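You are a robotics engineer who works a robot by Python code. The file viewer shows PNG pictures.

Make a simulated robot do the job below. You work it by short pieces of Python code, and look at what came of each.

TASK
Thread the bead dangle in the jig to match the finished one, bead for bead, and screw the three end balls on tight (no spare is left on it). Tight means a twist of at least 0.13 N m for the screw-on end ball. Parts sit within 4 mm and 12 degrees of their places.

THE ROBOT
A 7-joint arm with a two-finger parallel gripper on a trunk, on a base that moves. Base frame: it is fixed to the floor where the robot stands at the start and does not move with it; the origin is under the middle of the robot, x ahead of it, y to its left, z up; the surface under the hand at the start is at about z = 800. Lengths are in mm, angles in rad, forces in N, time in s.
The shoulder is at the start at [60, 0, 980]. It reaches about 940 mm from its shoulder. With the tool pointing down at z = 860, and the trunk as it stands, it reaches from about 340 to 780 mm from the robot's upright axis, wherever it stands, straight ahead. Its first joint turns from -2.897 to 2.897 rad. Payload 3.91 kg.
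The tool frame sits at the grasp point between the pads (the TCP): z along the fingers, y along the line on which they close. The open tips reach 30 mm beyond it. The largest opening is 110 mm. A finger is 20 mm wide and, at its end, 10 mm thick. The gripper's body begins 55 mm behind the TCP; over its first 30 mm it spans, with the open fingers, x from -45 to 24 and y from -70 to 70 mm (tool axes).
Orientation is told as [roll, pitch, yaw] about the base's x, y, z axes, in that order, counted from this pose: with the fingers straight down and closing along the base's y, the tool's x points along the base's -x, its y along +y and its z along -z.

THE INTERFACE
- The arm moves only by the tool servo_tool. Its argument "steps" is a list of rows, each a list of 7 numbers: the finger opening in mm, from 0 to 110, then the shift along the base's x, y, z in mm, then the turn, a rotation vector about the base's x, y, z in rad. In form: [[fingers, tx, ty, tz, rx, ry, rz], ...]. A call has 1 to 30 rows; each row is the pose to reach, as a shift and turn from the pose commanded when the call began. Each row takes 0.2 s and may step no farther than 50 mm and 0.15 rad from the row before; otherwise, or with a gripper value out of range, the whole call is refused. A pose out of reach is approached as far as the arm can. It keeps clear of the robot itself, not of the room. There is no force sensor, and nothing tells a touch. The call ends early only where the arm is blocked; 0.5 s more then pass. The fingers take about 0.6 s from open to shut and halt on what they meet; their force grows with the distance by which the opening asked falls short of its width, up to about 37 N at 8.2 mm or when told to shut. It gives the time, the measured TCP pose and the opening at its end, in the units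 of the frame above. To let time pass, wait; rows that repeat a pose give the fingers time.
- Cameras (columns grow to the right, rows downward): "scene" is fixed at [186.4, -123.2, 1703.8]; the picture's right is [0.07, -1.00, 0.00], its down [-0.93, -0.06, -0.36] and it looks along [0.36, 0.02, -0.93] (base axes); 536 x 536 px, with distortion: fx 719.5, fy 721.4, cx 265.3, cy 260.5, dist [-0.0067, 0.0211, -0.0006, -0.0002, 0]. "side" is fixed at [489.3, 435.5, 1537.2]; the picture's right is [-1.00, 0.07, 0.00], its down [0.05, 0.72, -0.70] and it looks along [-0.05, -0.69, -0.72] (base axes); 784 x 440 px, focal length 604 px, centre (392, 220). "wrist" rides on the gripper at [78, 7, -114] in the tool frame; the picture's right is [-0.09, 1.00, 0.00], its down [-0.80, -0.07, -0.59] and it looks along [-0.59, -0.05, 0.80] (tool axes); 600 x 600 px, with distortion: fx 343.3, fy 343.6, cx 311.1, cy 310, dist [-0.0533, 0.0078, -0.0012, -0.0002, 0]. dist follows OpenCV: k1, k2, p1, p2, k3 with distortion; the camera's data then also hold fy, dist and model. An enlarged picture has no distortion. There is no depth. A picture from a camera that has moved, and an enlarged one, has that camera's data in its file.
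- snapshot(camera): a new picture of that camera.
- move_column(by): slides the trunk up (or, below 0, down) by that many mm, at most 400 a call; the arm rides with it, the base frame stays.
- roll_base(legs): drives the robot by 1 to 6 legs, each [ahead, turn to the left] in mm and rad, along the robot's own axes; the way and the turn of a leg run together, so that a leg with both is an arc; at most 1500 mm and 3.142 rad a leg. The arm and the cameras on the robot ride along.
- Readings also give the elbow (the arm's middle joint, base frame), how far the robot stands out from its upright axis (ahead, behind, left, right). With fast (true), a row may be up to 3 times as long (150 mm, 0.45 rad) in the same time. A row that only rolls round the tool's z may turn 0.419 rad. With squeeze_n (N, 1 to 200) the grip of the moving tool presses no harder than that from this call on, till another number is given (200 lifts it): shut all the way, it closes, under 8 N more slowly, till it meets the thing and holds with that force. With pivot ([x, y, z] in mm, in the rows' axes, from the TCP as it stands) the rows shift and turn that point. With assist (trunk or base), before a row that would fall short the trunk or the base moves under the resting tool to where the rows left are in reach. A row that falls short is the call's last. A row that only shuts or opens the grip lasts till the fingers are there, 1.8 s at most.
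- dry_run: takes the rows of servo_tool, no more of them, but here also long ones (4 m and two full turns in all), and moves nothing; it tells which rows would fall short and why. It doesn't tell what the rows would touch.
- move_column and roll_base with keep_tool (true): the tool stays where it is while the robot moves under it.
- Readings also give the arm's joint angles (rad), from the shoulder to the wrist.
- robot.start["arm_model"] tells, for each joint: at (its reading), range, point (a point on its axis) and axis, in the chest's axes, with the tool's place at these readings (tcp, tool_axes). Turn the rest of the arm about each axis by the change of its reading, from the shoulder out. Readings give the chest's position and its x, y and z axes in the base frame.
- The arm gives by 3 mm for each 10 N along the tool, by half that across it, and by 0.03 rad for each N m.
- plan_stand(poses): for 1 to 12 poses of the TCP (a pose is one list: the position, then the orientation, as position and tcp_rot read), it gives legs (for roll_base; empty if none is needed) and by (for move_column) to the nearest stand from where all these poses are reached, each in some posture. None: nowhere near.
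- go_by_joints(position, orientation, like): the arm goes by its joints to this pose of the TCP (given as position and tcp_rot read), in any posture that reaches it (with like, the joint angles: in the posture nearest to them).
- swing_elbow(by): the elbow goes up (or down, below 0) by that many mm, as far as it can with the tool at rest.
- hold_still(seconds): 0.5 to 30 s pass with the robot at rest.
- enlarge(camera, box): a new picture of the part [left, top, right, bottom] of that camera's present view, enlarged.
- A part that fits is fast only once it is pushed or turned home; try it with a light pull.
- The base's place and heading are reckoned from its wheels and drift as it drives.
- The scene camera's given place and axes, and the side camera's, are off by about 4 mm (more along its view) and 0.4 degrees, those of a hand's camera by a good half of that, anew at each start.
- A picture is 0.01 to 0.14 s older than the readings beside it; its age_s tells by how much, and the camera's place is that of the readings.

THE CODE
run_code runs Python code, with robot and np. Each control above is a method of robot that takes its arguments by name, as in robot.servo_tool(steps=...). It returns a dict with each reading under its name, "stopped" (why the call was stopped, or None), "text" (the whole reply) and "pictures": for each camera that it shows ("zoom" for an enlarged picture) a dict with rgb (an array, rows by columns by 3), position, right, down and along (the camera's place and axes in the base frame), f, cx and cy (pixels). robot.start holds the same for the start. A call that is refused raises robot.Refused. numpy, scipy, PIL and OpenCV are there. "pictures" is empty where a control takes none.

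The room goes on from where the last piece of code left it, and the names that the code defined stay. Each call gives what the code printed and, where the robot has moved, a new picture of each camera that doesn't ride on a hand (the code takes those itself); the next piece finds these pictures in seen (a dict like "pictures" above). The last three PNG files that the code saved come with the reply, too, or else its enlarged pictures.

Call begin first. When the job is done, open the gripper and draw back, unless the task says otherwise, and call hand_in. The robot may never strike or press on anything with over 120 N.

Request:
begin()

```text
The code runs in /workdir/runs/start0.
time: 0.0
position: [454.3, 72.5, 1142.9]
tcp_rot: [0.001, 0.001, 0.0]
gripper_width: 110.0
joint angles: [-0.23, 0.03, -0.049, 1.679, 0.002, 1.433, 0.182]
elbow: [107.4, 8.8, 1358.6]
trunk travel left (down, up): [-425.0, 185.0]
robot x, y, heading: [1.2, 1.6, 0.005]
stands out: [499.0, 250.0, 258.0, 258.0]
chest position: [0.4, 0.6, 980.5]
chest axes: [[1.0, 0.0, 0.0], [0.0, 1.0, -0.0001], [0.0, 0.0001, 1.0]]
at 0 s; pictures: scene, side
```

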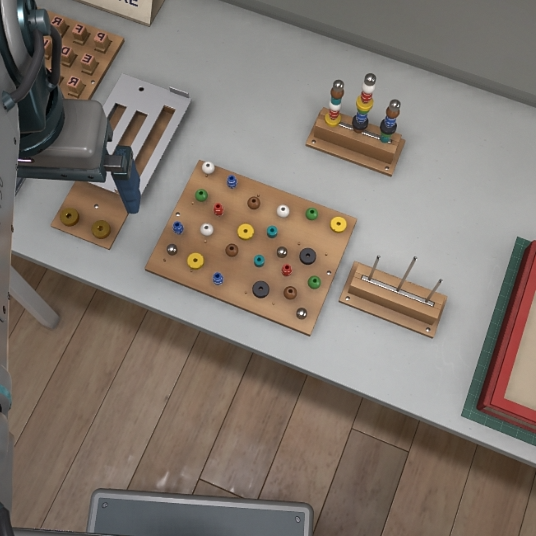

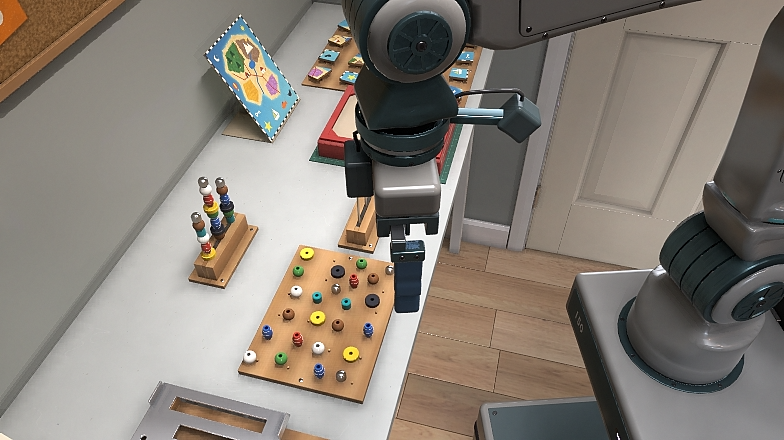

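```python
import numpy as np, cv2
from PIL import Image
print({k:v for k,v in robot.start.items() if k not in('pictures','text')})
def save(p,name):
    Image.fromarray(p['rgb']).save(name)
r=robot.enlarge(camera='scene',box=[295,60,425,190]); save(r['pictures']['zoom'],'a.png'); za=r['pictures']['zoom']
print({k:v for k,v in za.items() if k!='rgb'}, za['rgb'].shape)
r=robot.enlarge(camera='scene',box=[330,230,460,360]); save(r['pictures']['zoom'],'b.png'); zb=r['pictures']['zoom']
r=robot.enlarge(camera='side',box=[160,165,290,295]); save(r['pictures']['zoom'],'c.png'); zc=r['pictures']['zoom']
```

```text
{'stopped': None, 'time': 0.0, 'position': [454.3, 72.5, 1142.9], 'tcp_rot': [0.001, 0.001, 0.0], 'gripper_width': 110.0, 'joint angles': [-0.23, 0.03, -0.049, 1.679, 0.002, 1.433, 0.182], 'elbow': [107.4, 8.8, 1358.6], 'trunk travel left (down, up)': [-425.0, 185.0], 'robot x, y, heading': [1.2, 1.6, 0.005], 'stands out': [499.0, 250.0, 258.0, 258.0], 'chest position': [0.4, 0.6, 980.5], 'chest axes': [[1.0, 0.0, 0.0], [0.0, 1.0, -0.0001], [0.0, 0.0001, 1.0]], 'arm_model': {'at': [-0.23108, 0.0295, -0.04974, 1.67848, 0.0014, 1.43379, 0.18117], 'range': [[-2.86234, 2.86234], [-1.46608, 2.05949], [-2.56563, 2.56563], [0.03491, 2.56563], [-2.86234, 2.86234], [-2.00713, 2.00713], [-3.00197, 3.00197]], 'point': [[60.0, -0.1, -159.9], [60.0, -0.1, 0.1], [63.2, 0.7, 114.0], [108.0, 9.3, 378.8], [222.2, 30.2, 400.9], [454.1, 72.7, 368.4], [454.1, 72.7, 298.4]], 'axis': [[0.0, 0.0001, -1.0], [-0.229, 0.9734, 0.0001], [0.0287, 0.0067, 0.9996], [-0.1805, 0.9836, -0.0014], [0.9744, 0.1786, -0.1366], [-0.1803, 0.9836, 0.0001], [0.0, 0.0001, -1.0]], 'slides': [False, False, False, False, False, False, False], 'tcp': [454.1, 72.8, 163.4], 'tool_axes': [[-1.0, -0.0001, 0.0], [-0.0001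, 1.0, 0.0001], [0.0, 0.0001, -1.0]]}}
{'position': array([ 186.4, -123.2, 1703.8]), 'right': array([ 0.0673, -0.9977,  0.    ]), 'down': array([-0.9319, -0.0629, -0.3573]), 'along': array([ 0.3565,  0.024 , -0.934 ]), 'f': 2965.6, 'cx': -122.5, 'cy': 825.0, 'age_s': 0.037} (536, 536, 3)
at 0 s; pictures: a.png, b.png, c.png
```

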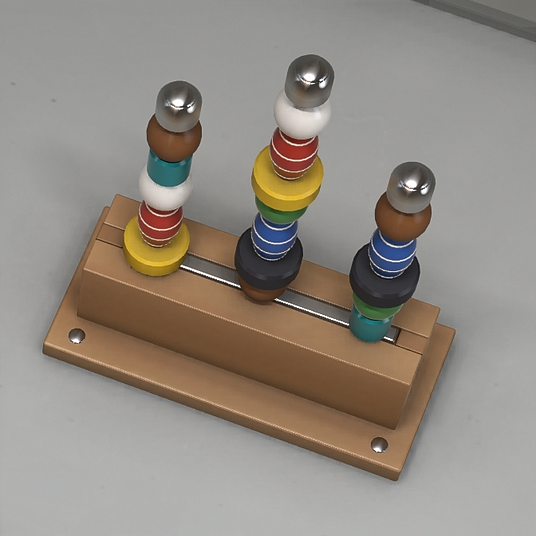

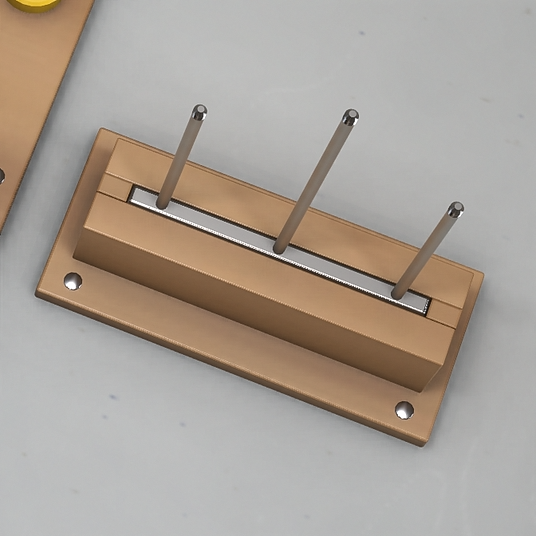

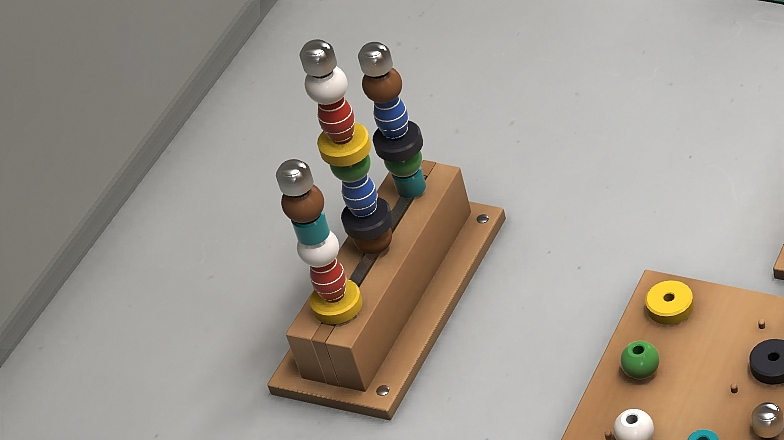

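```python
r=robot.enlarge(camera='scene',box=[140,140,360,360]); save(r['pictures']['zoom'],'a.png'); zd=r['pictures']['zoom']
r=robot.enlarge(camera='side',box=[200,235,420,410]); save(r['pictures']['zoom'],'b.png'); ze=r['pictures']['zoom']
r=robot.snapshot(camera='wrist'); save(r['pictures']['wrist'],'c.png'); w0=r['pictures']['wrist']
print({k:v for k,v in w0.items() if k!='rgb'})
print(r['text'])
print({k:v for k,v in robot.start['pictures']['scene'].items() if k!='rgb'})
```

```text
{'position': array([ 375.9,   79.3, 1258. ]), 'right': array([0.086 , 0.9963, 0.    ]), 'down': array([ 0.8009, -0.0691,  0.5948]), 'along': array([ 0.5926, -0.0512, -0.8039]), 'f': 343.3, 'cx': 311.1, 'cy': 310.0, 'fy': 343.6, 'dist': array([-0.0533,  0.0078, -0.0012, -0.0002,  0.    ]), 'model': 'radial', 'age_s': 0.043}
taken
{'position': array([ 186.4, -123.2, 1703.8]), 'right': array([ 0.0673, -0.9977,  0.    ]), 'down': array([-0.9319, -0.0629, -0.3573]), 'along': array([ 0.3565,  0.024 , -0.934 ]), 'f': 719.5, 'cx': 265.3, 'cy': 260.5, 'fy': 721.4, 'dist': array([-0.0067,  0.0211, -0.0006, -0.0002,  0.    ]), 'model': 'radial', 'age_s': 0.037}
at 0 s; pictures: a.png, b.png, c.png
```

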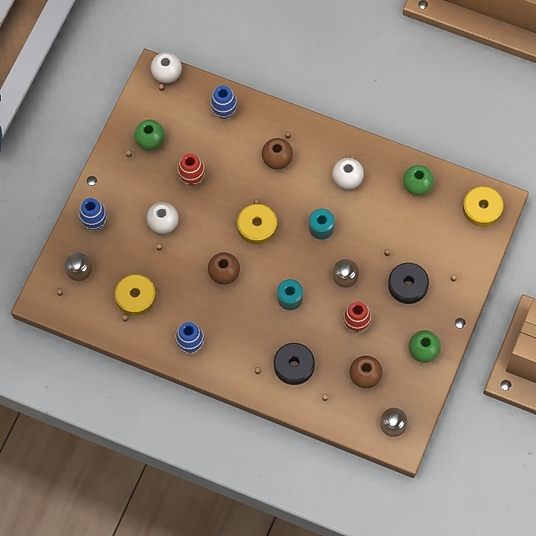

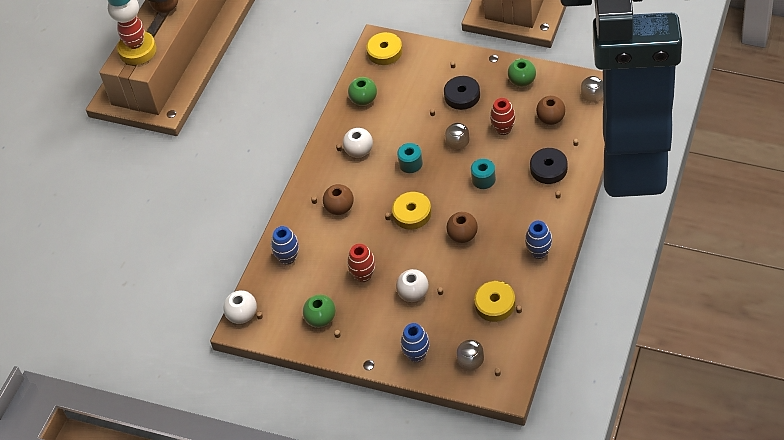

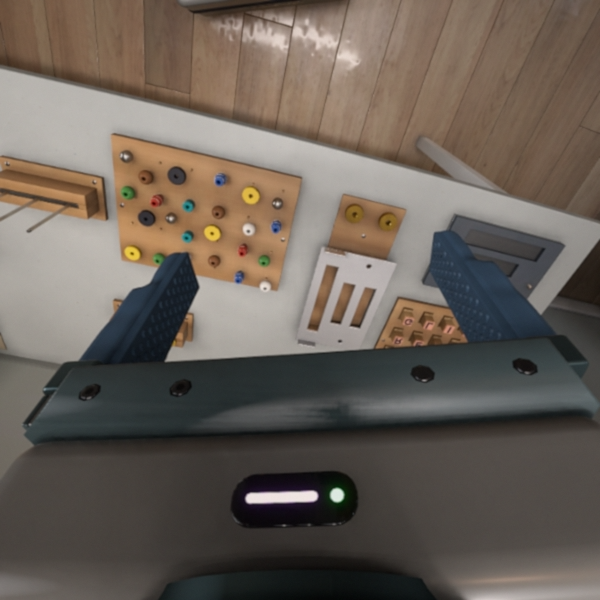

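```python
from scipy.spatial.transform import Rotation as Rot
from scipy.optimize import least_squares
def Kd(c):
    K=np.array([[c['f'],0,c['cx']],[0,c.get('fy',c['f']),c['cy']],[0,0,1.]])
    d=np.array(c.get('dist',np.zeros(5)),float)
    return K,d
def Rc(c):
    M=np.array([c['right'],c['down'],c['along']],float)
    u,s,vt=np.linalg.svd(M); return u@vt
def proj(c,P):
    P=np.atleast_2d(np.array(P,float)); K,d=Kd(c)
    X=(P-np.array(c['position']))@Rc(c).T
    uv,_=cv2.projectPoints(X,np.zeros(3),np.zeros(3),K,d)
    return uv.reshape(-1,2).squeeze()
def ray(c,uv):
    K,d=Kd(c)
    n=cv2.undistortPointsIter(np.array(uv,float).reshape(-1,1,2),K,d,None,None,(3,50,1e-9)).reshape(2)
    v=Rc(c).T@np.array([n[0],n[1],1.]); return np.array(c['position'],float),v/np.linalg.norm(v)
def onz(c,uv,z):
    o,v=ray(c,uv); return o+v*(z-o[2])/v[2]
def tri(obs):
    A=np.zeros((3,3));b=np.zeros(3);rs=[]
    for c,uv in obs:
        o,v=ray(c,uv);M=np.eye(3)-np.outer(v,v);A+=M;b+=M@o;rs.append((o,M))
    P=np.linalg.solve(A,b)
    return P,[round(float(np.linalg.norm(M@(P-o))),2) for o,M in rs]
np.set_printoptions(precision=2,suppress=True,linewidth=160)
pairs={'white1':((166,63),(238,301)),'blue1':((223,93),(284,233)),'brown1':((277,148),(337,193)),'white2':((348,167),(357,136)),'green1':((419,174),(361,83)),'yellow1':((484,204),(384,44)),
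'green2':((149,129),(318,304)),'red1':((190,161),(360,250)),'yellow2':((257,221),(411,206)),'teal1':((321,217),(409,152)),'black1':((408,281),(461,90)),
'blue2':((91,206),(414,331)),'white3':((161,212),(412,279)),'brown2':((223,263),(461,221)),'teal2':((290,289),(483,167)),'red2':((358,309),(502,104)),'green3':((425,341),(521,66)),
'yellow3':((135,292),(495,297)),'blue3':((188,330),(538,227)),'black2':((294,362),(548,163)),'brown3':((366,367),(550,104)),
'ball1':((78,266),(470,354)),'ball2':((345,272),(457,135)),'ball3':((393,421),(594,88)),'screwL':((92,181),(368,365)),'screwR':((460,323),(493,58))}
rough={}
for k,(a,b) in pairs.items():
    P,e=tri([(zd,a),(ze,b)]); rough[k]=P; print(k,P,e)
for k,(a,b) in {'mL':((179,103),(294,177)),'mM':((309,78),(318,57)),'mR':((411,185),(375,58)),'scr1':((77,335),(383,390)),'scr2':((379,444),(483,218))}.items():
    P,e=tri([(za,a),(zc,b)]); rough[k]=P; print(k,P,e)
for uv in [(162,205),(279,250),(398,295)]:
    print(onz(zb,uv,845))
for uv in [(73,281),(404,410)]:
    print(onz(zb,uv,810))
```

```text
white1 [652.65 -12.77 828.07] [1.26, 1.26]
blue1 [629.61 -47.19 839.29] [1.8, 1.8]
brown1 [603.37 -78.98 829.17] [1.43, 1.43]
white2 [ 593.93 -118.63  829.71] [1.72, 1.72]
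green1 [ 592.62 -157.87  830.29] [1.18, 1.18]
yellow1 [ 580.54 -194.6   822.85] [1.05, 1.05]
green2 [609.94  -7.35 829.39] [1.59, 1.59]
red1 [587.4  -32.89 839.64] [1.43, 1.43]
yellow2 [561.74 -71.09 823.39] [1.13, 1.13]
teal1 [ 563.56 -105.71  828.65] [1.75, 1.75]
black1 [ 532.93 -155.15  821.79] [0.96, 0.96]
blue2 [557.65  18.05 838.62] [1.46, 1.46]
white3 [560.15 -18.87 830.2 ] [1.6, 1.6]
brown2 [533.35 -55.01 829.25] [1.3, 1.3]
teal2 [520.78 -91.88 828.67] [1.57, 1.57]
red2 [ 508.24 -128.86  839.04] [1.29, 1.29]
green3 [ 496.19 -165.28  829.54] [1.26, 1.26]
yellow3 [515.73  -8.7  823.39] [1.32, 1.32]
blue3 [490.5  -40.77 839.73] [1.06, 1.06]
black2 [482.78 -96.9  821.75] [0.94, 0.94]
brown3 [ 479.9  -134.99  828.93] [1.19, 1.19]
ball1 [529.47  23.81 821.7 ] [1.16, 1.16]
ball2 [ 535.59 -120.83  822.12] [1.1, 1.1]
ball3 [ 452.88 -150.68  822.77] [1.51, 1.51]
screwL [583.37  22.85 815.07] [1.02, 1.02]
screwR [ 513.11 -184.52  815.61] [0.82, 0.82]
mL [ 725.66 -179.68  927.47] [1.45, 1.45]
mM [ 713.24 -215.37  961.8 ] [1.3, 1.3]
mR [ 701.05 -251.31  927.72] [1.15, 1.15]
scr1 [ 708.76 -155.99  813.44] [1.53, 1.53]
scr2 [ 673.51 -259.58  813.77] [1.42, 1.42]
[ 497.13 -234.19  845.  ]
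[ 484.96 -270.07  845.  ]
[ 472.96 -306.14  845.  ]
[ 482.37 -211.01  810.  ]
[ 447.11 -314.99  810.  ]
at 0 s; pictures: none, as the robot has not moved
```

```python
import time, pickle
R0=np.diag([-1.,1,-1])
class S: pass
S.last=robot.start; S.grip=110.
S.cp=np.array(robot.start['position'],float); S.cR=Rot.from_euler('xyz',robot.start['tcp_rot'])
def upd(r):
    S.last=r; return r
def pos(): return np.array(S.last['position'],float)
def rot(): return Rot.from_euler('xyz',S.last['tcp_rot'])
def st(tag=''):
    r=S.last; print(tag,'t',r['time'],'pos',r['position'],'rot',r['tcp_rot'],'w',r['gripper_width'],'stop',r['stopped'],'cmd',S.cp,'j',r['joint angles'])
def move(P=None,yaw=None,grip=None,step=35.,astep=0.13,hold=1,R=None,**kw):
    P=S.cp.copy() if P is None else np.array(P,float)
    Rt=R if R is not None else (S.cR if yaw is None else Rot.from_euler('z',yaw))
    g=S.grip if grip is None else grip
    d=P-S.cp; rv=(Rt*S.cR.inv()).as_rotvec()
    n=int(max(1,np.ceil(np.linalg.norm(d)/step),np.ceil(np.linalg.norm(rv)/astep)))
    fr=[(i+1)/n for i in range(n)]+[1.]*hold
    f0=0
    while fr:
        ch,fr=fr[:30],fr[30:]
        rows=[[float(g)]+list(map(float,d*(f-f0)))+list(map(float,rv*(f-f0))) for f in ch]
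        r=upd(robot.servo_tool(steps=rows,**kw))
        S.cp=S.cp+d*(ch[-1]-f0); S.cR=Rot.from_rotvec(rv*(ch[-1]-f0))*S.cR; f0=ch[-1]; S.grip=g
        if r['stopped']:
            print('STOPPED',r['text']); S.cp=pos(); S.cR=rot(); break
    return r
def snap(cam='wrist'):
    p=robot.snapshot(camera=cam)['pictures'][cam]; p['tp']=pos(); p['tr']=np.array(S.last['tcp_rot']); return p
def zoom(cam,box):
    p=robot.enlarge(camera=cam,box=[int(round(b)) for b in box])['pictures']['zoom']; p['tp']=pos(); p['tr']=np.array(S.last['tcp_rot']); return p
r=move([500,-85,1000],yaw=-0.33); st(); print(r['text'])
w1=snap(); save(w1,'a.png')
```

```text
 t 2.0 pos [499.6, -86.2, 999.6] rot [0.002, 0.005, -0.325] w 110.0 stop None cmd [ 500.  -85. 1000.] j [0.0, 0.236, -0.227, 1.845, 0.061, 1.072, 0.075]
time: 2.0
position: [499.6, -86.2, 999.6]
tcp_rot: [0.002, 0.005, -0.325]
gripper_width: 110.0
joint angles: [0.0, 0.236, -0.227, 1.845, 0.061, 1.072, 0.075]
elbow: [184.8, -9.1, 1342.2]
joints allow a turn about the tool's z of: [3.84, -3.142]
trunk travel left (down, up): [-425.0, 185.0]
robot x, y, heading: [1.2, 1.6, 0.005]
stands out: [551.0, 250.0, 258.0, 258.0]
chest position: [0.5, 0.5, 980.5]
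chest axes: [[1.0, 0.0, -0.0002], [0.0, 1.0, 0.0], [0.0002, 0.0, 1.0]]
at 2 s; pictures: scene, side, a.png
```

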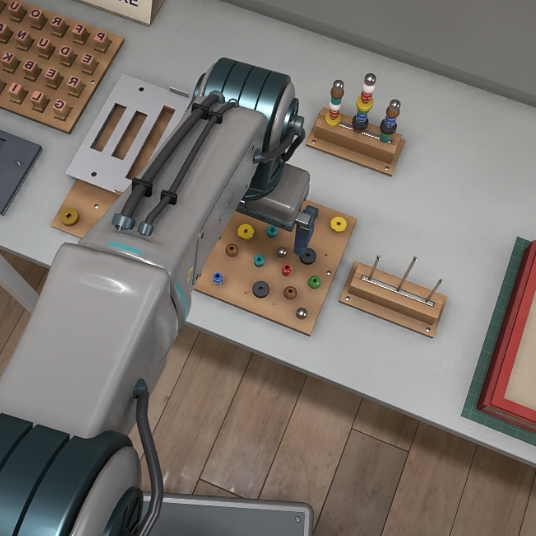

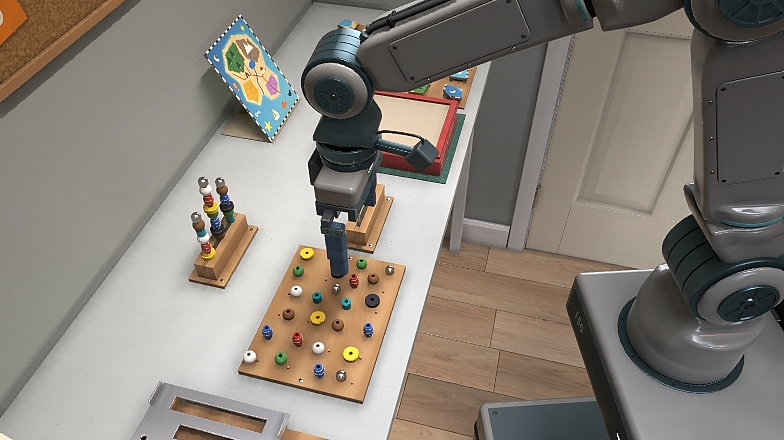

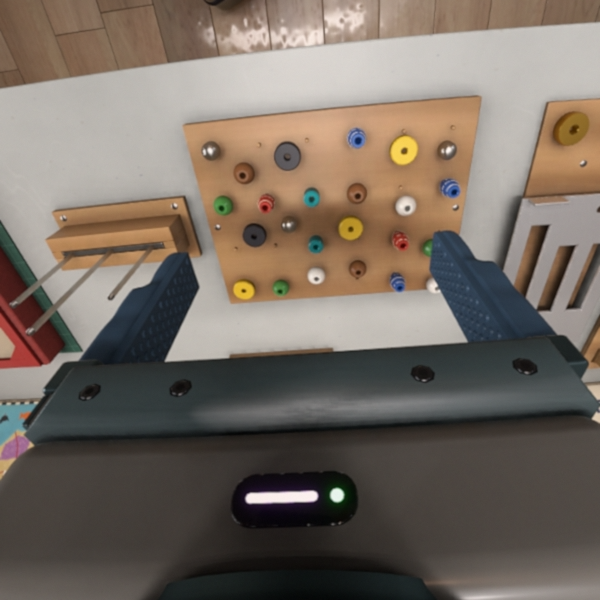

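```python
z=zoom('wrist',[190,110,330,250]); save(z,'a.png'); print({k:v for k,v in z.items() if k!='rgb'})
z=zoom('wrist',[335,110,475,250]); save(z,'b.png')
z=zoom('wrist',[0,190,200,350]); save(z,'c.png')
```

```text
{'position': array([ 428.4,  -55.4, 1114. ]), 'right': array([0.4 , 0.92, 0.  ]), 'down': array([ 0.74, -0.32,  0.59]), 'along': array([ 0.54, -0.24, -0.81]), 'f': 1428.0, 'cx': 517.4, 'cy': 849.5, 'age_s': 0.026, 'tp': array([499.6, -86.2, 999.6]), 'tr': array([ 0.  ,  0.01, -0.33])}
at 2 s; pictures: a.png, b.png, c.png
```

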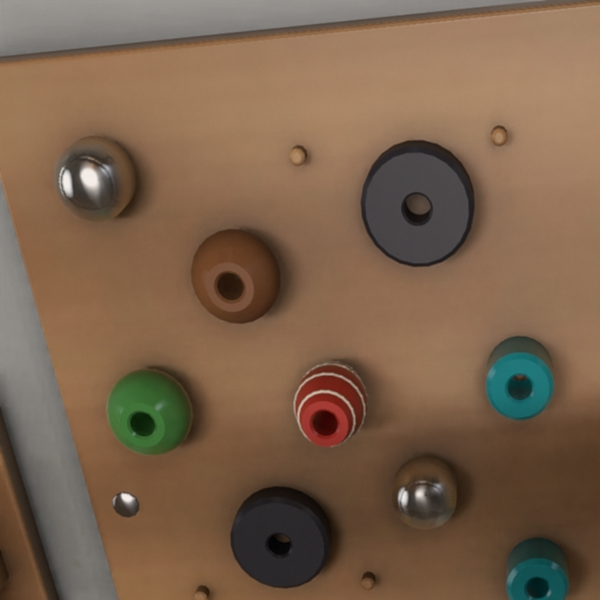

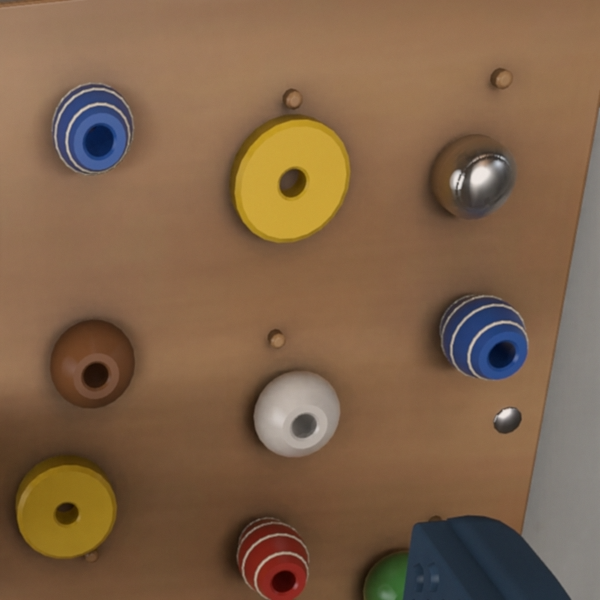

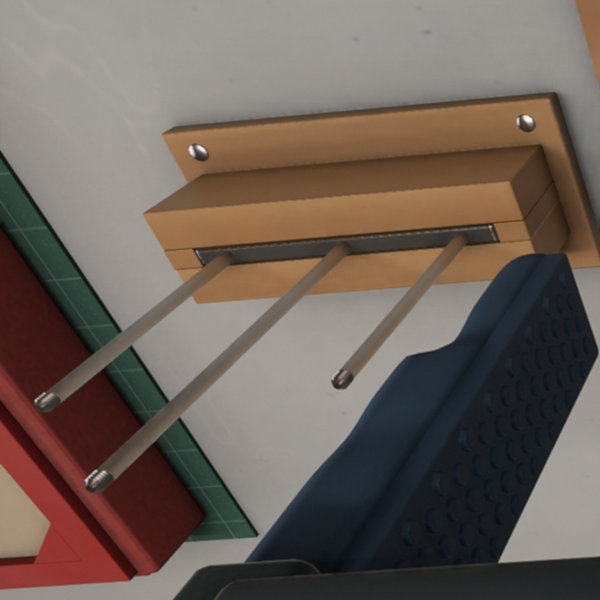

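```python
r=move([610,-178,1000],yaw=-0.33)
r=move([615,-180,975],R=Rot.from_euler('xyz',[0,-0.58,-0.33])); st()
w=snap(); save(w,'a.png')
c=proj(w,[713,-215,905]); print(c)
z=zoom('wrist',[c[0]-100,c[1]-100,c[0]+100,c[1]+100]); Image.fromarray(z['rgb'][::-1,::-1]).save('b.png'); zmodel=z
```

```text
t 5.1 pos [614.8, -178.3, 975.2] rot [0.003, -0.585, -0.327] w 110.0 stop None cmd [ 615. -180.  975.] j [0.145, 0.354, -0.201, 1.859, 0.182, 0.354, -0.138]
[313.18 262.34]
at 5 s; pictures: scene, side, a.png, b.png
```

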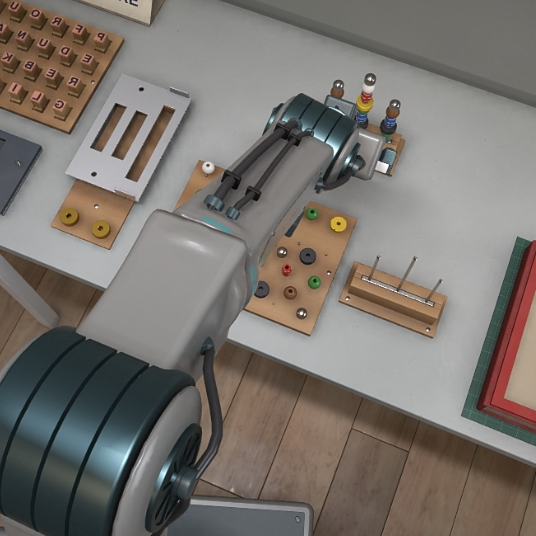

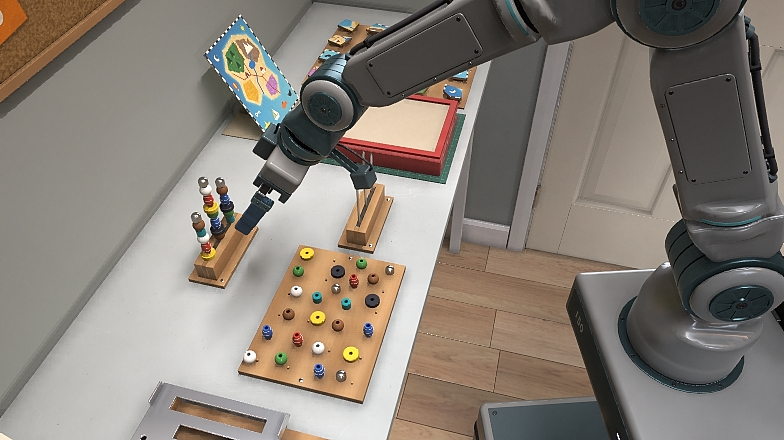

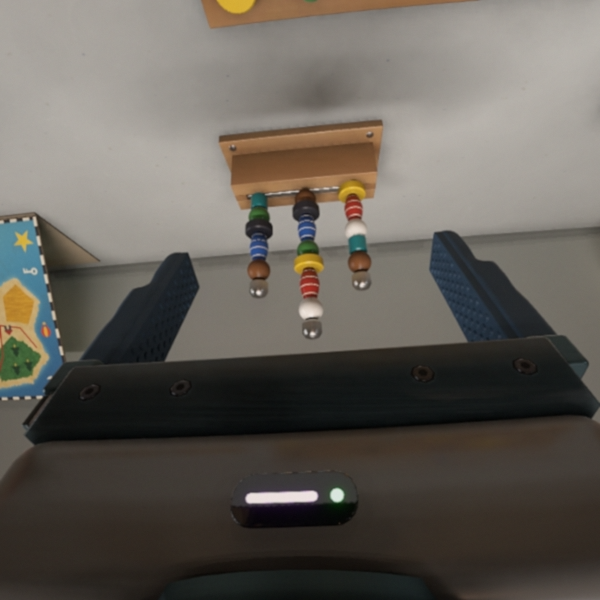

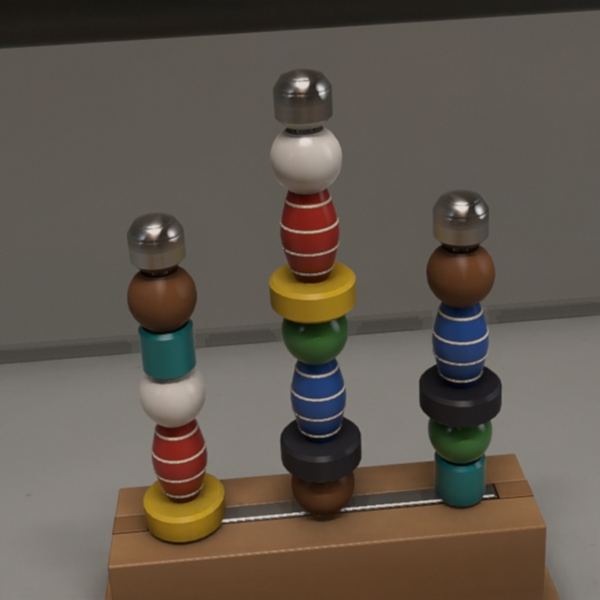

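```python
r=move([560,-120,1010],R=Rot.from_euler('xyz',[0,-0.3,-0.33]))
r=move([545,-85,960],yaw=-0.33)
H={'white':17,'green':17,'brown':17,'teal':15,'red':26,'blue':26,'yellow':9,'black':9,'ball':16}
def kind(k): return k.rstrip('0123456789')
beads=[k for k in rough if kind(k) in H]
cen={k:np.array([rough[k][0],rough[k][1],812+H[kind(k)]/2]) for k in beads}
def intool(P,p=None,R=None):
    p=pos() if p is None else p; R=rot() if R is None else R
    return (np.array(P)-p)@(R.as_matrix()@R0)
# mask of what the hand hides (open fingers)
occ=np.zeros((600,600),np.uint8)
cv2.fillPoly(occ,[np.array([(0,380),(70,355),(130,285),(165,248),(192,248),(204,288),(170,358),(462,340),(425,265),(430,226),(455,226),(500,258),(560,332),(600,350),(600,600),(0,600)])],1)
views=[]
def collect():
    w=snap(); v={'w':w,'z':{}}
    for k in beads:
        c=proj(w,cen[k]); d=np.linalg.norm(cen[k]-w['position']); rr=int(15*343/d)+3
        x,y=int(c[0]),int(c[1])
        if min(x,y)<52 or max(x,y)>548: continue
        if occ[y-rr:y+rr,x-rr:x+rr].any(): continue
        v['z'][k]=zoom('wrist',[x-50,y-50,x+50,y+50])
    views.append(v); return v
t0=time.time()
move([560,-90,920],yaw=-0.33,hold=3); v=collect(); st(); print(len(v['z']),time.time()-t0)
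def sheet(ims,cols=6,sz=200):
    rows=(len(ims)+cols-1)//cols; o=np.zeros((rows*sz,cols*sz,3),np.uint8)
    for i,im in enumerate(ims): o[i//cols*sz:(i//cols+1)*sz,i%cols*sz:(i%cols+1)*sz]=cv2.resize(np.ascontiguousarray(im),(sz,sz),interpolation=cv2.INTER_AREA)
    return o
Image.fromarray(sheet([z['rgb'][100:500,100:500] for z in v['z'].values()])).save('a.png'); save(v['w'],'b.png')
```

```text
t 8.4 pos [559.2, -91.0, 918.8] rot [0.001, -0.002, -0.333] w 110.0 stop None cmd [560. -90. 920.] j [0.005, 0.471, -0.227, 1.749, 0.129, 0.934, 0.047]
18 12.821315288543701
at 8 s; pictures: scene, side, a.png, b.png
```

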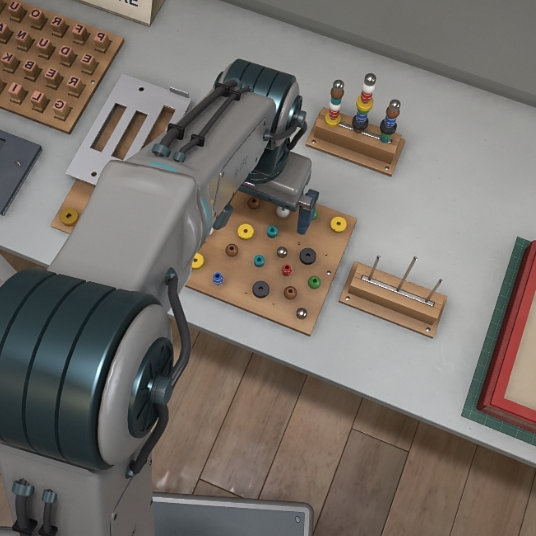

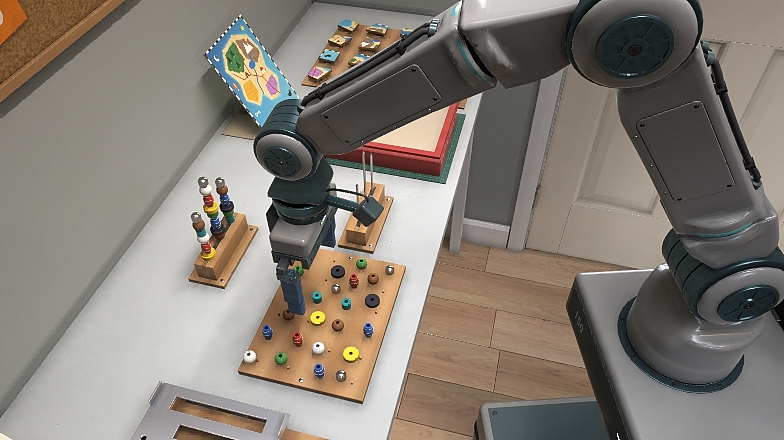

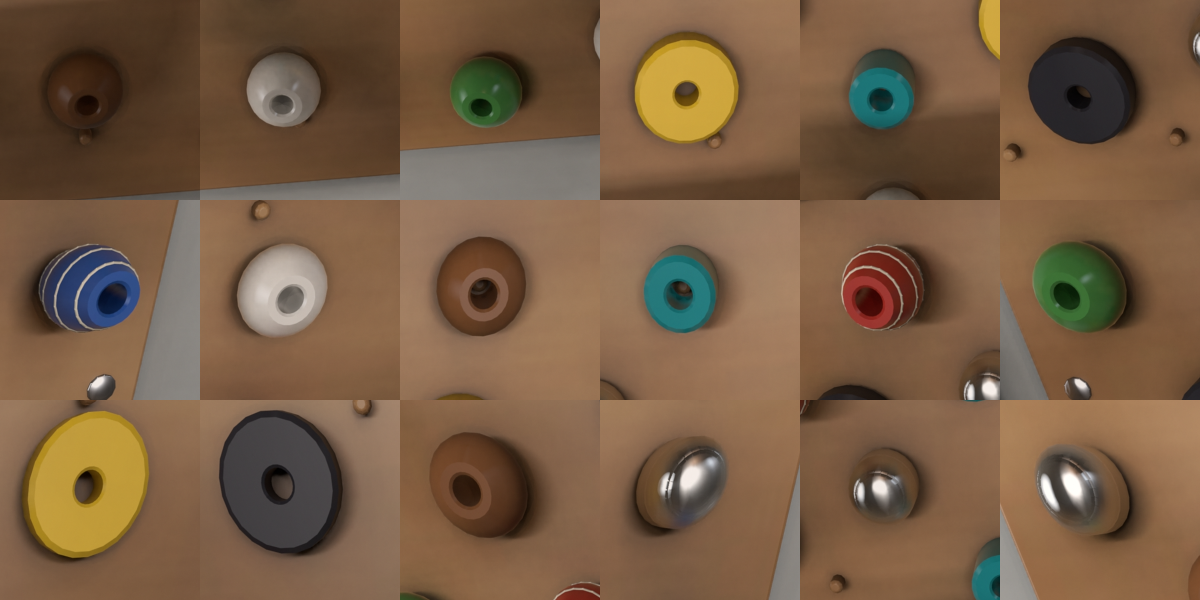

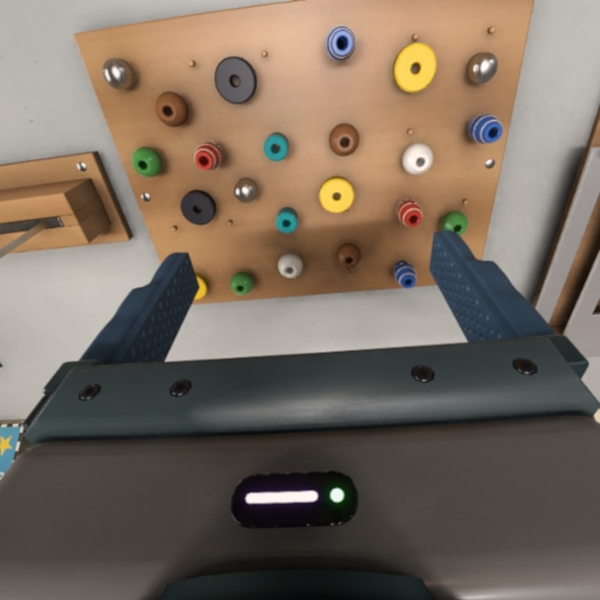

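```python
t0=time.time()
for P,yaw in [([600,-60,900],-0.33),([520,-90,900],-0.33),([550,-110,910],-1.1),([545,-115,900],-1.9),([520,-100,930],-2.5),([550,-90,990],-1.5),([560,-80,960],0.3),([560,-50,905],0.6),([545,-50,905],1.3),([540,-80,980],1.6)]:
    move(P,yaw=yaw,hold=3); v=collect(); st(len(v['z']))
print(time.time()-t0)
pickle.dump(views,open('views.pkl','wb'))
Image.fromarray(sheet([v['w']['rgb'] for v in views],cols=4,sz=300)).save('a.png')
```

```text
14 t 9.5 pos [599.8, -57.2, 900.3] rot [0.001, -0.002, -0.333] w 110.0 stop None cmd [600. -60. 900.] j [-0.042, 0.578, -0.208, 1.628, 0.14, 0.948, 0.117]
14 t 10.8 pos [520.3, -88.5, 900.0] rot [0.001, -0.002, -0.333] w 110.0 stop None cmd [520. -90. 900.] j [0.005, 0.412, -0.225, 1.911, 0.122, 0.829, 0.038]
18 t 12.7 pos [551.0, -109.2, 909.9] rot [-0.001, -0.001, -1.101] w 110.0 stop None cmd [ 550. -110.  910.] j [-0.08, 0.494, -0.394, 1.773, 0.229, 0.922, 0.691]
13 t 14.8 pos [544.8, -115.7, 899.3] rot [-0.001, 0.002, -1.9] w 110.0 stop None cmd [ 545. -115.  900.] j [-0.218, 0.541, -0.597, 1.798, 0.374, 0.92, 1.358]
18 t 16.5 pos [520.0, -100.2, 931.9] rot [-0.004, -0.005, -2.503] w 110.0 stop None cmd [ 520. -100.  930.] j [-0.393, 0.473, -0.777, 1.864, 0.398, 0.97, 1.941]
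21 t 18.8 pos [550.9, -88.7, 991.2] rot [0.001, -0.004, -1.504] w 110.0 stop None cmd [550. -90. 990.] j [-0.255, 0.41, -0.565, 1.684, 0.236, 1.117, 1.126]
21 t 22.3 pos [560.1, -79.8, 962.0] rot [0.0, -0.005, 0.301] w 110.0 stop None cmd [560. -80. 960.] j [0.024, 0.415, -0.175, 1.702, 0.082, 1.026, -0.525]
16 t 23.6 pos [558.2, -49.4, 903.4] rot [-0.001, -0.001, 0.601] w 110.0 stop None cmd [560. -50. 905.] j [0.028, 0.473, -0.093, 1.785, 0.054, 0.883, -0.744]
14 t 25.6 pos [546.2, -50.1, 904.9] rot [-0.001, -0.001, 1.301] w 110.0 stop None cmd [545. -50. 905.] j [0.134, 0.442, 0.04, 1.838, -0.021, 0.86, -1.384]
21 t 26.9 pos [543.3, -78.7, 979.6] rot [0.001, -0.003, 1.601] w 110.0 stop None cmd [540. -80. 980.] j [0.241, 0.354, 0.099, 1.735, -0.038, 1.058, -1.731]
160.6037826538086
at 27 s; pictures: scene, side, a.png
```

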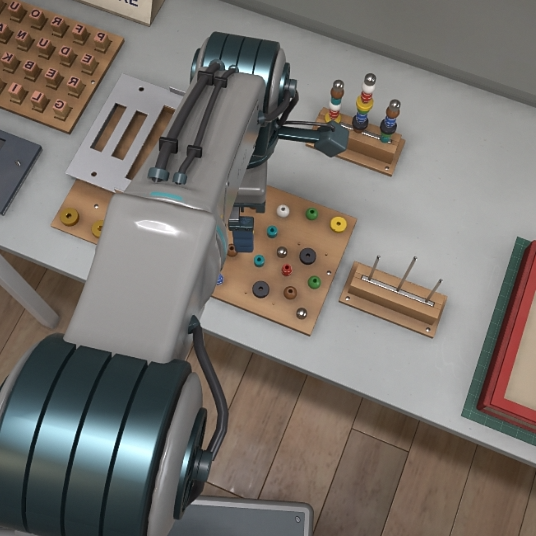

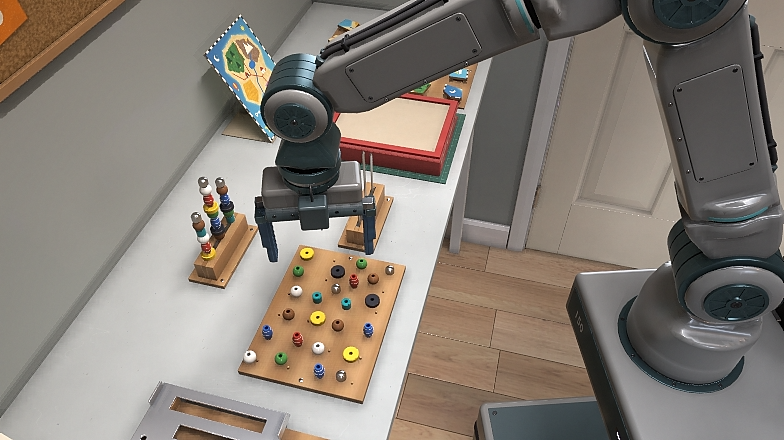

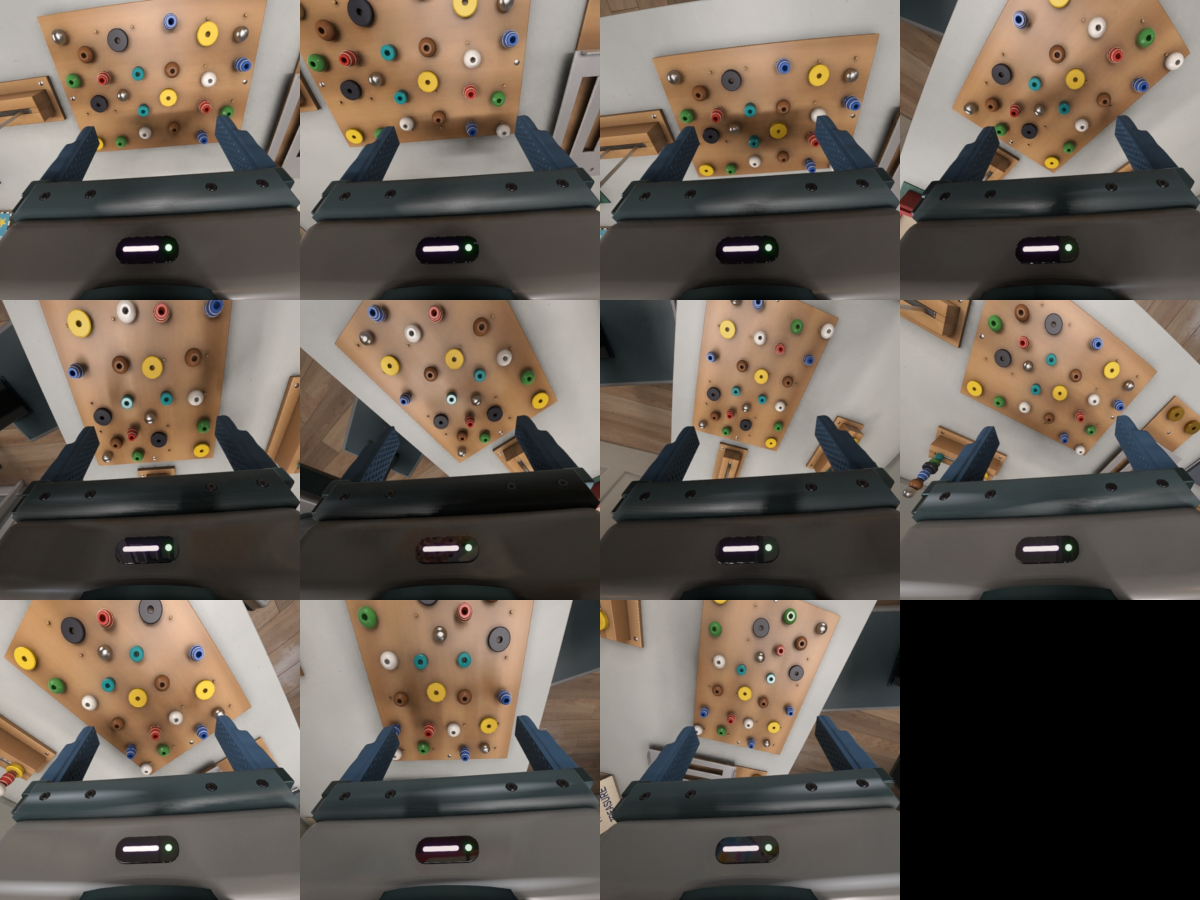

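```python
from scipy import ndimage as ndi
from scipy.optimize import minimize
def rectify(c,P,half=14.,ppm=12,axes=None):
    n=int(2*half*ppm); g=(np.arange(n)-(n-1)/2)/ppm
    U,V=np.meshgrid(g,g)
    a,b=(np.array([1.,0,0]),np.array([0,1.,0])) if axes is None else axes
    Q=np.array(P)[None]+U.reshape(-1,1)*a+V.reshape(-1,1)*b
    X=(Q-c['position'])@Rc(c).T
    u=(c['f']*X[:,0]/X[:,2]+c['cx']).reshape(n,n).astype(np.float32); v=(c.get('fy',c['f'])*X[:,1]/X[:,2]+c['cy']).reshape(n,n).astype(np.float32)
    return cv2.remap(c['rgb'],u,v,cv2.INTER_CUBIC,borderMode=cv2.BORDER_REPLICATE)
top={k:np.array([rough[k][0],rough[k][1],812+H[kind(k)]]) for k in beads}
ims=[]
for k in ['yellow2','black1','teal1','green3','white3','brown2','red2','blue3']:
    L=[rectify(v['z'][k],top[k]) for v in views if k in v['z']][:8]
    L+= [np.zeros_like(L[0])]*(8-len(L)); ims+=L
Image.fromarray(sheet(ims,cols=8,sz=168)).save('a.png')
```

```text
at 27 s; pictures: a.png
```

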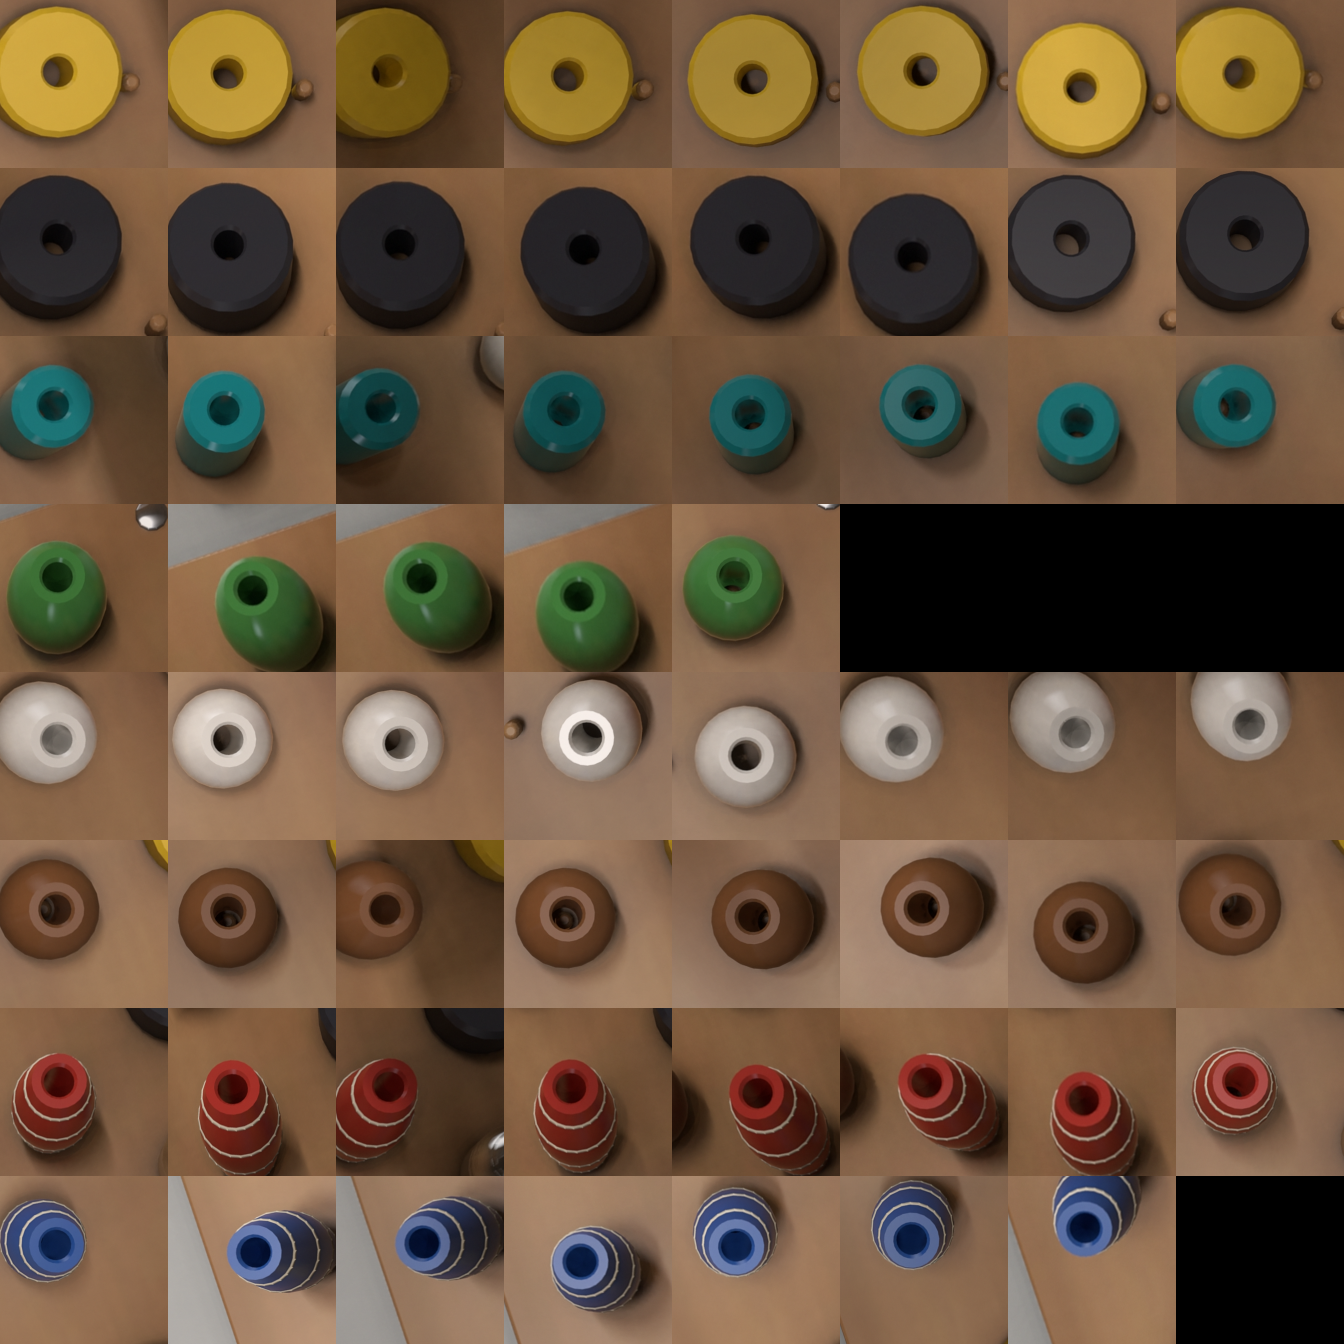

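```python
RO={'white':4.6,'green':4.6,'brown':4.6,'teal':5.9,'red':4.6,'blue':4.6,'yellow':10.9,'black':10.1}
TH=np.linspace(0,2*np.pi,72,endpoint=False)
def ringfit(im,ro,ppm=12,search=7.,ri=2.85,c0=(0,0)):
    L=np.log(im.astype(np.float32)+12); L=cv2.GaussianBlur(L,(0,0),1.3)
    gx=cv2.Sobel(L,cv2.CV_32F,1,0)/8; gy=cv2.Sobel(L,cv2.CV_32F,0,1)/8
    n=im.shape[0]; m=(n-1)/2
    def sc(cx,cy,r,signed):
        cx=np.atleast_1d(cx)[:,None]; cy=np.atleast_1d(cy)[:,None]
        x=m+(cx+r*np.cos(TH))*ppm; y=m+(cy+r*np.sin(TH))*ppm
        g=np.stack([ndi.map_coordinates(gx[...,i],[y,x],order=1)*np.cos(TH)+ndi.map_coordinates(gy[...,i],[y,x],order=1)*np.sin(TH) for i in range(3)],-1)
        if signed:
            s=g.mean(-1); return (np.tanh(s/0.03)).mean(1)
        return np.tanh(np.linalg.norm(g,axis=-1)/0.05).mean(1)
    g=np.arange(-search,search+.01,0.2); X,Y=np.meshgrid(g+c0[0],g+c0[1]); X=X.ravel(); Y=Y.ravel()
    s=sc(X,Y,ri,True)+sc(X,Y,ri-0.15,True)+0.7*sc(X,Y,ro,False); i=s.argmax()
    f=lambda p:-(sc(p[0],p[1],p[2],True)+0.7*sc(p[0],p[1],p[3],False))[0]+0.3*((p[2]-ri)**2+(p[3]-ro)**2)
    x0=np.array([X[i],Y[i],ri,ro])
    o=minimize(f,x0,method='Nelder-Mead',options={'initial_simplex':np.vstack([x0,x0+0.12*np.eye(4)]),'xatol':.005,'fatol':1e-4})
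    return o.x,-o.fun
obs=[];ims=[]
for i,v in enumerate(views):
    for k,z in v['z'].items():
        if kind(k)=='ball': continue
        im=rectify(z,top[k],half=20); p,s=ringfit(im,RO[kind(k)])
        Q=top[k]+[p[0],p[1],0]; X=(Q-z['position'])@Rc(z).T
        obs.append((i,k,X[:2]/X[2],s,p))
        m=(im.shape[0]-1)/2
        for r_ in p[2:]: cv2.circle(im,(int((m+p[0]*12)*16),int((m+p[1]*12)*16)),int(r_*12*16),(255,0,255),1,cv2.LINE_AA,4)
        x,y=int(m+p[0]*12),int(m+p[1]*12); ims.append(im[y-70:y+70,x-70:x+70])
Image.fromarray(sheet(ims[::2],cols=12,sz=110)).save('a.png')
for kk in RO: print(kk,np.median([o[4][2:] for o in obs if kind(o[1])==kk],0),np.median([o[3] for o in obs if kind(o[1])==kk]))
# nominal mount from the data
for v in views:
    w=v['w']; Rt=Rot.from_euler('xyz',w['tr']).as_matrix()@R0
    print((w['position']-w['tp'])@Rt, Rot.from_matrix(Rt.T@Rc(w).T).as_rotvec()*1000)
```

```text
white [2.56 4.57] 1.363207389976811
green [2.52 4.57] 1.399242639374271
brown [2.93 4.57] 1.527721032469031
teal [2.84 5.9 ] 1.486177296724685
red [2.82 4.57] 1.5631270585769519
blue [2.7  4.57] 1.5690339844905172
yellow [ 2.64 10.83] 1.6628334494493262
black [ 2.75 10.03] 1.55200920070353
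[  77.89    6.64 -115.05] [-479.24 -525.04 1596.77]
[  77.59    4.83 -112.35] [-482.64 -526.4  1597.18]
[  78.66    6.69 -113.85] [-480.38 -526.44 1598.07]
[  76.68    5.46 -114.78] [-480.61 -527.1  1596.36]
[  77.8     7.62 -114.55] [-482.25 -527.43 1597.72]
[  76.42    7.25 -112.51] [-480.91 -522.93 1594.6 ]
[  77.27    6.92 -113.2 ] [-478.86 -525.54 1596.13]
[  76.65    7.95 -112.88] [-480.73 -527.58 1595.7 ]
[  76.12    5.59 -114.98] [-481.96 -526.85 1597.29]
[  76.88    7.44 -113.48] [-481.59 -528.93 1595.32]
[  77.78    7.08 -113.93] [-479.98 -524.29 1597.32]
at 27 s; pictures: a.png
```

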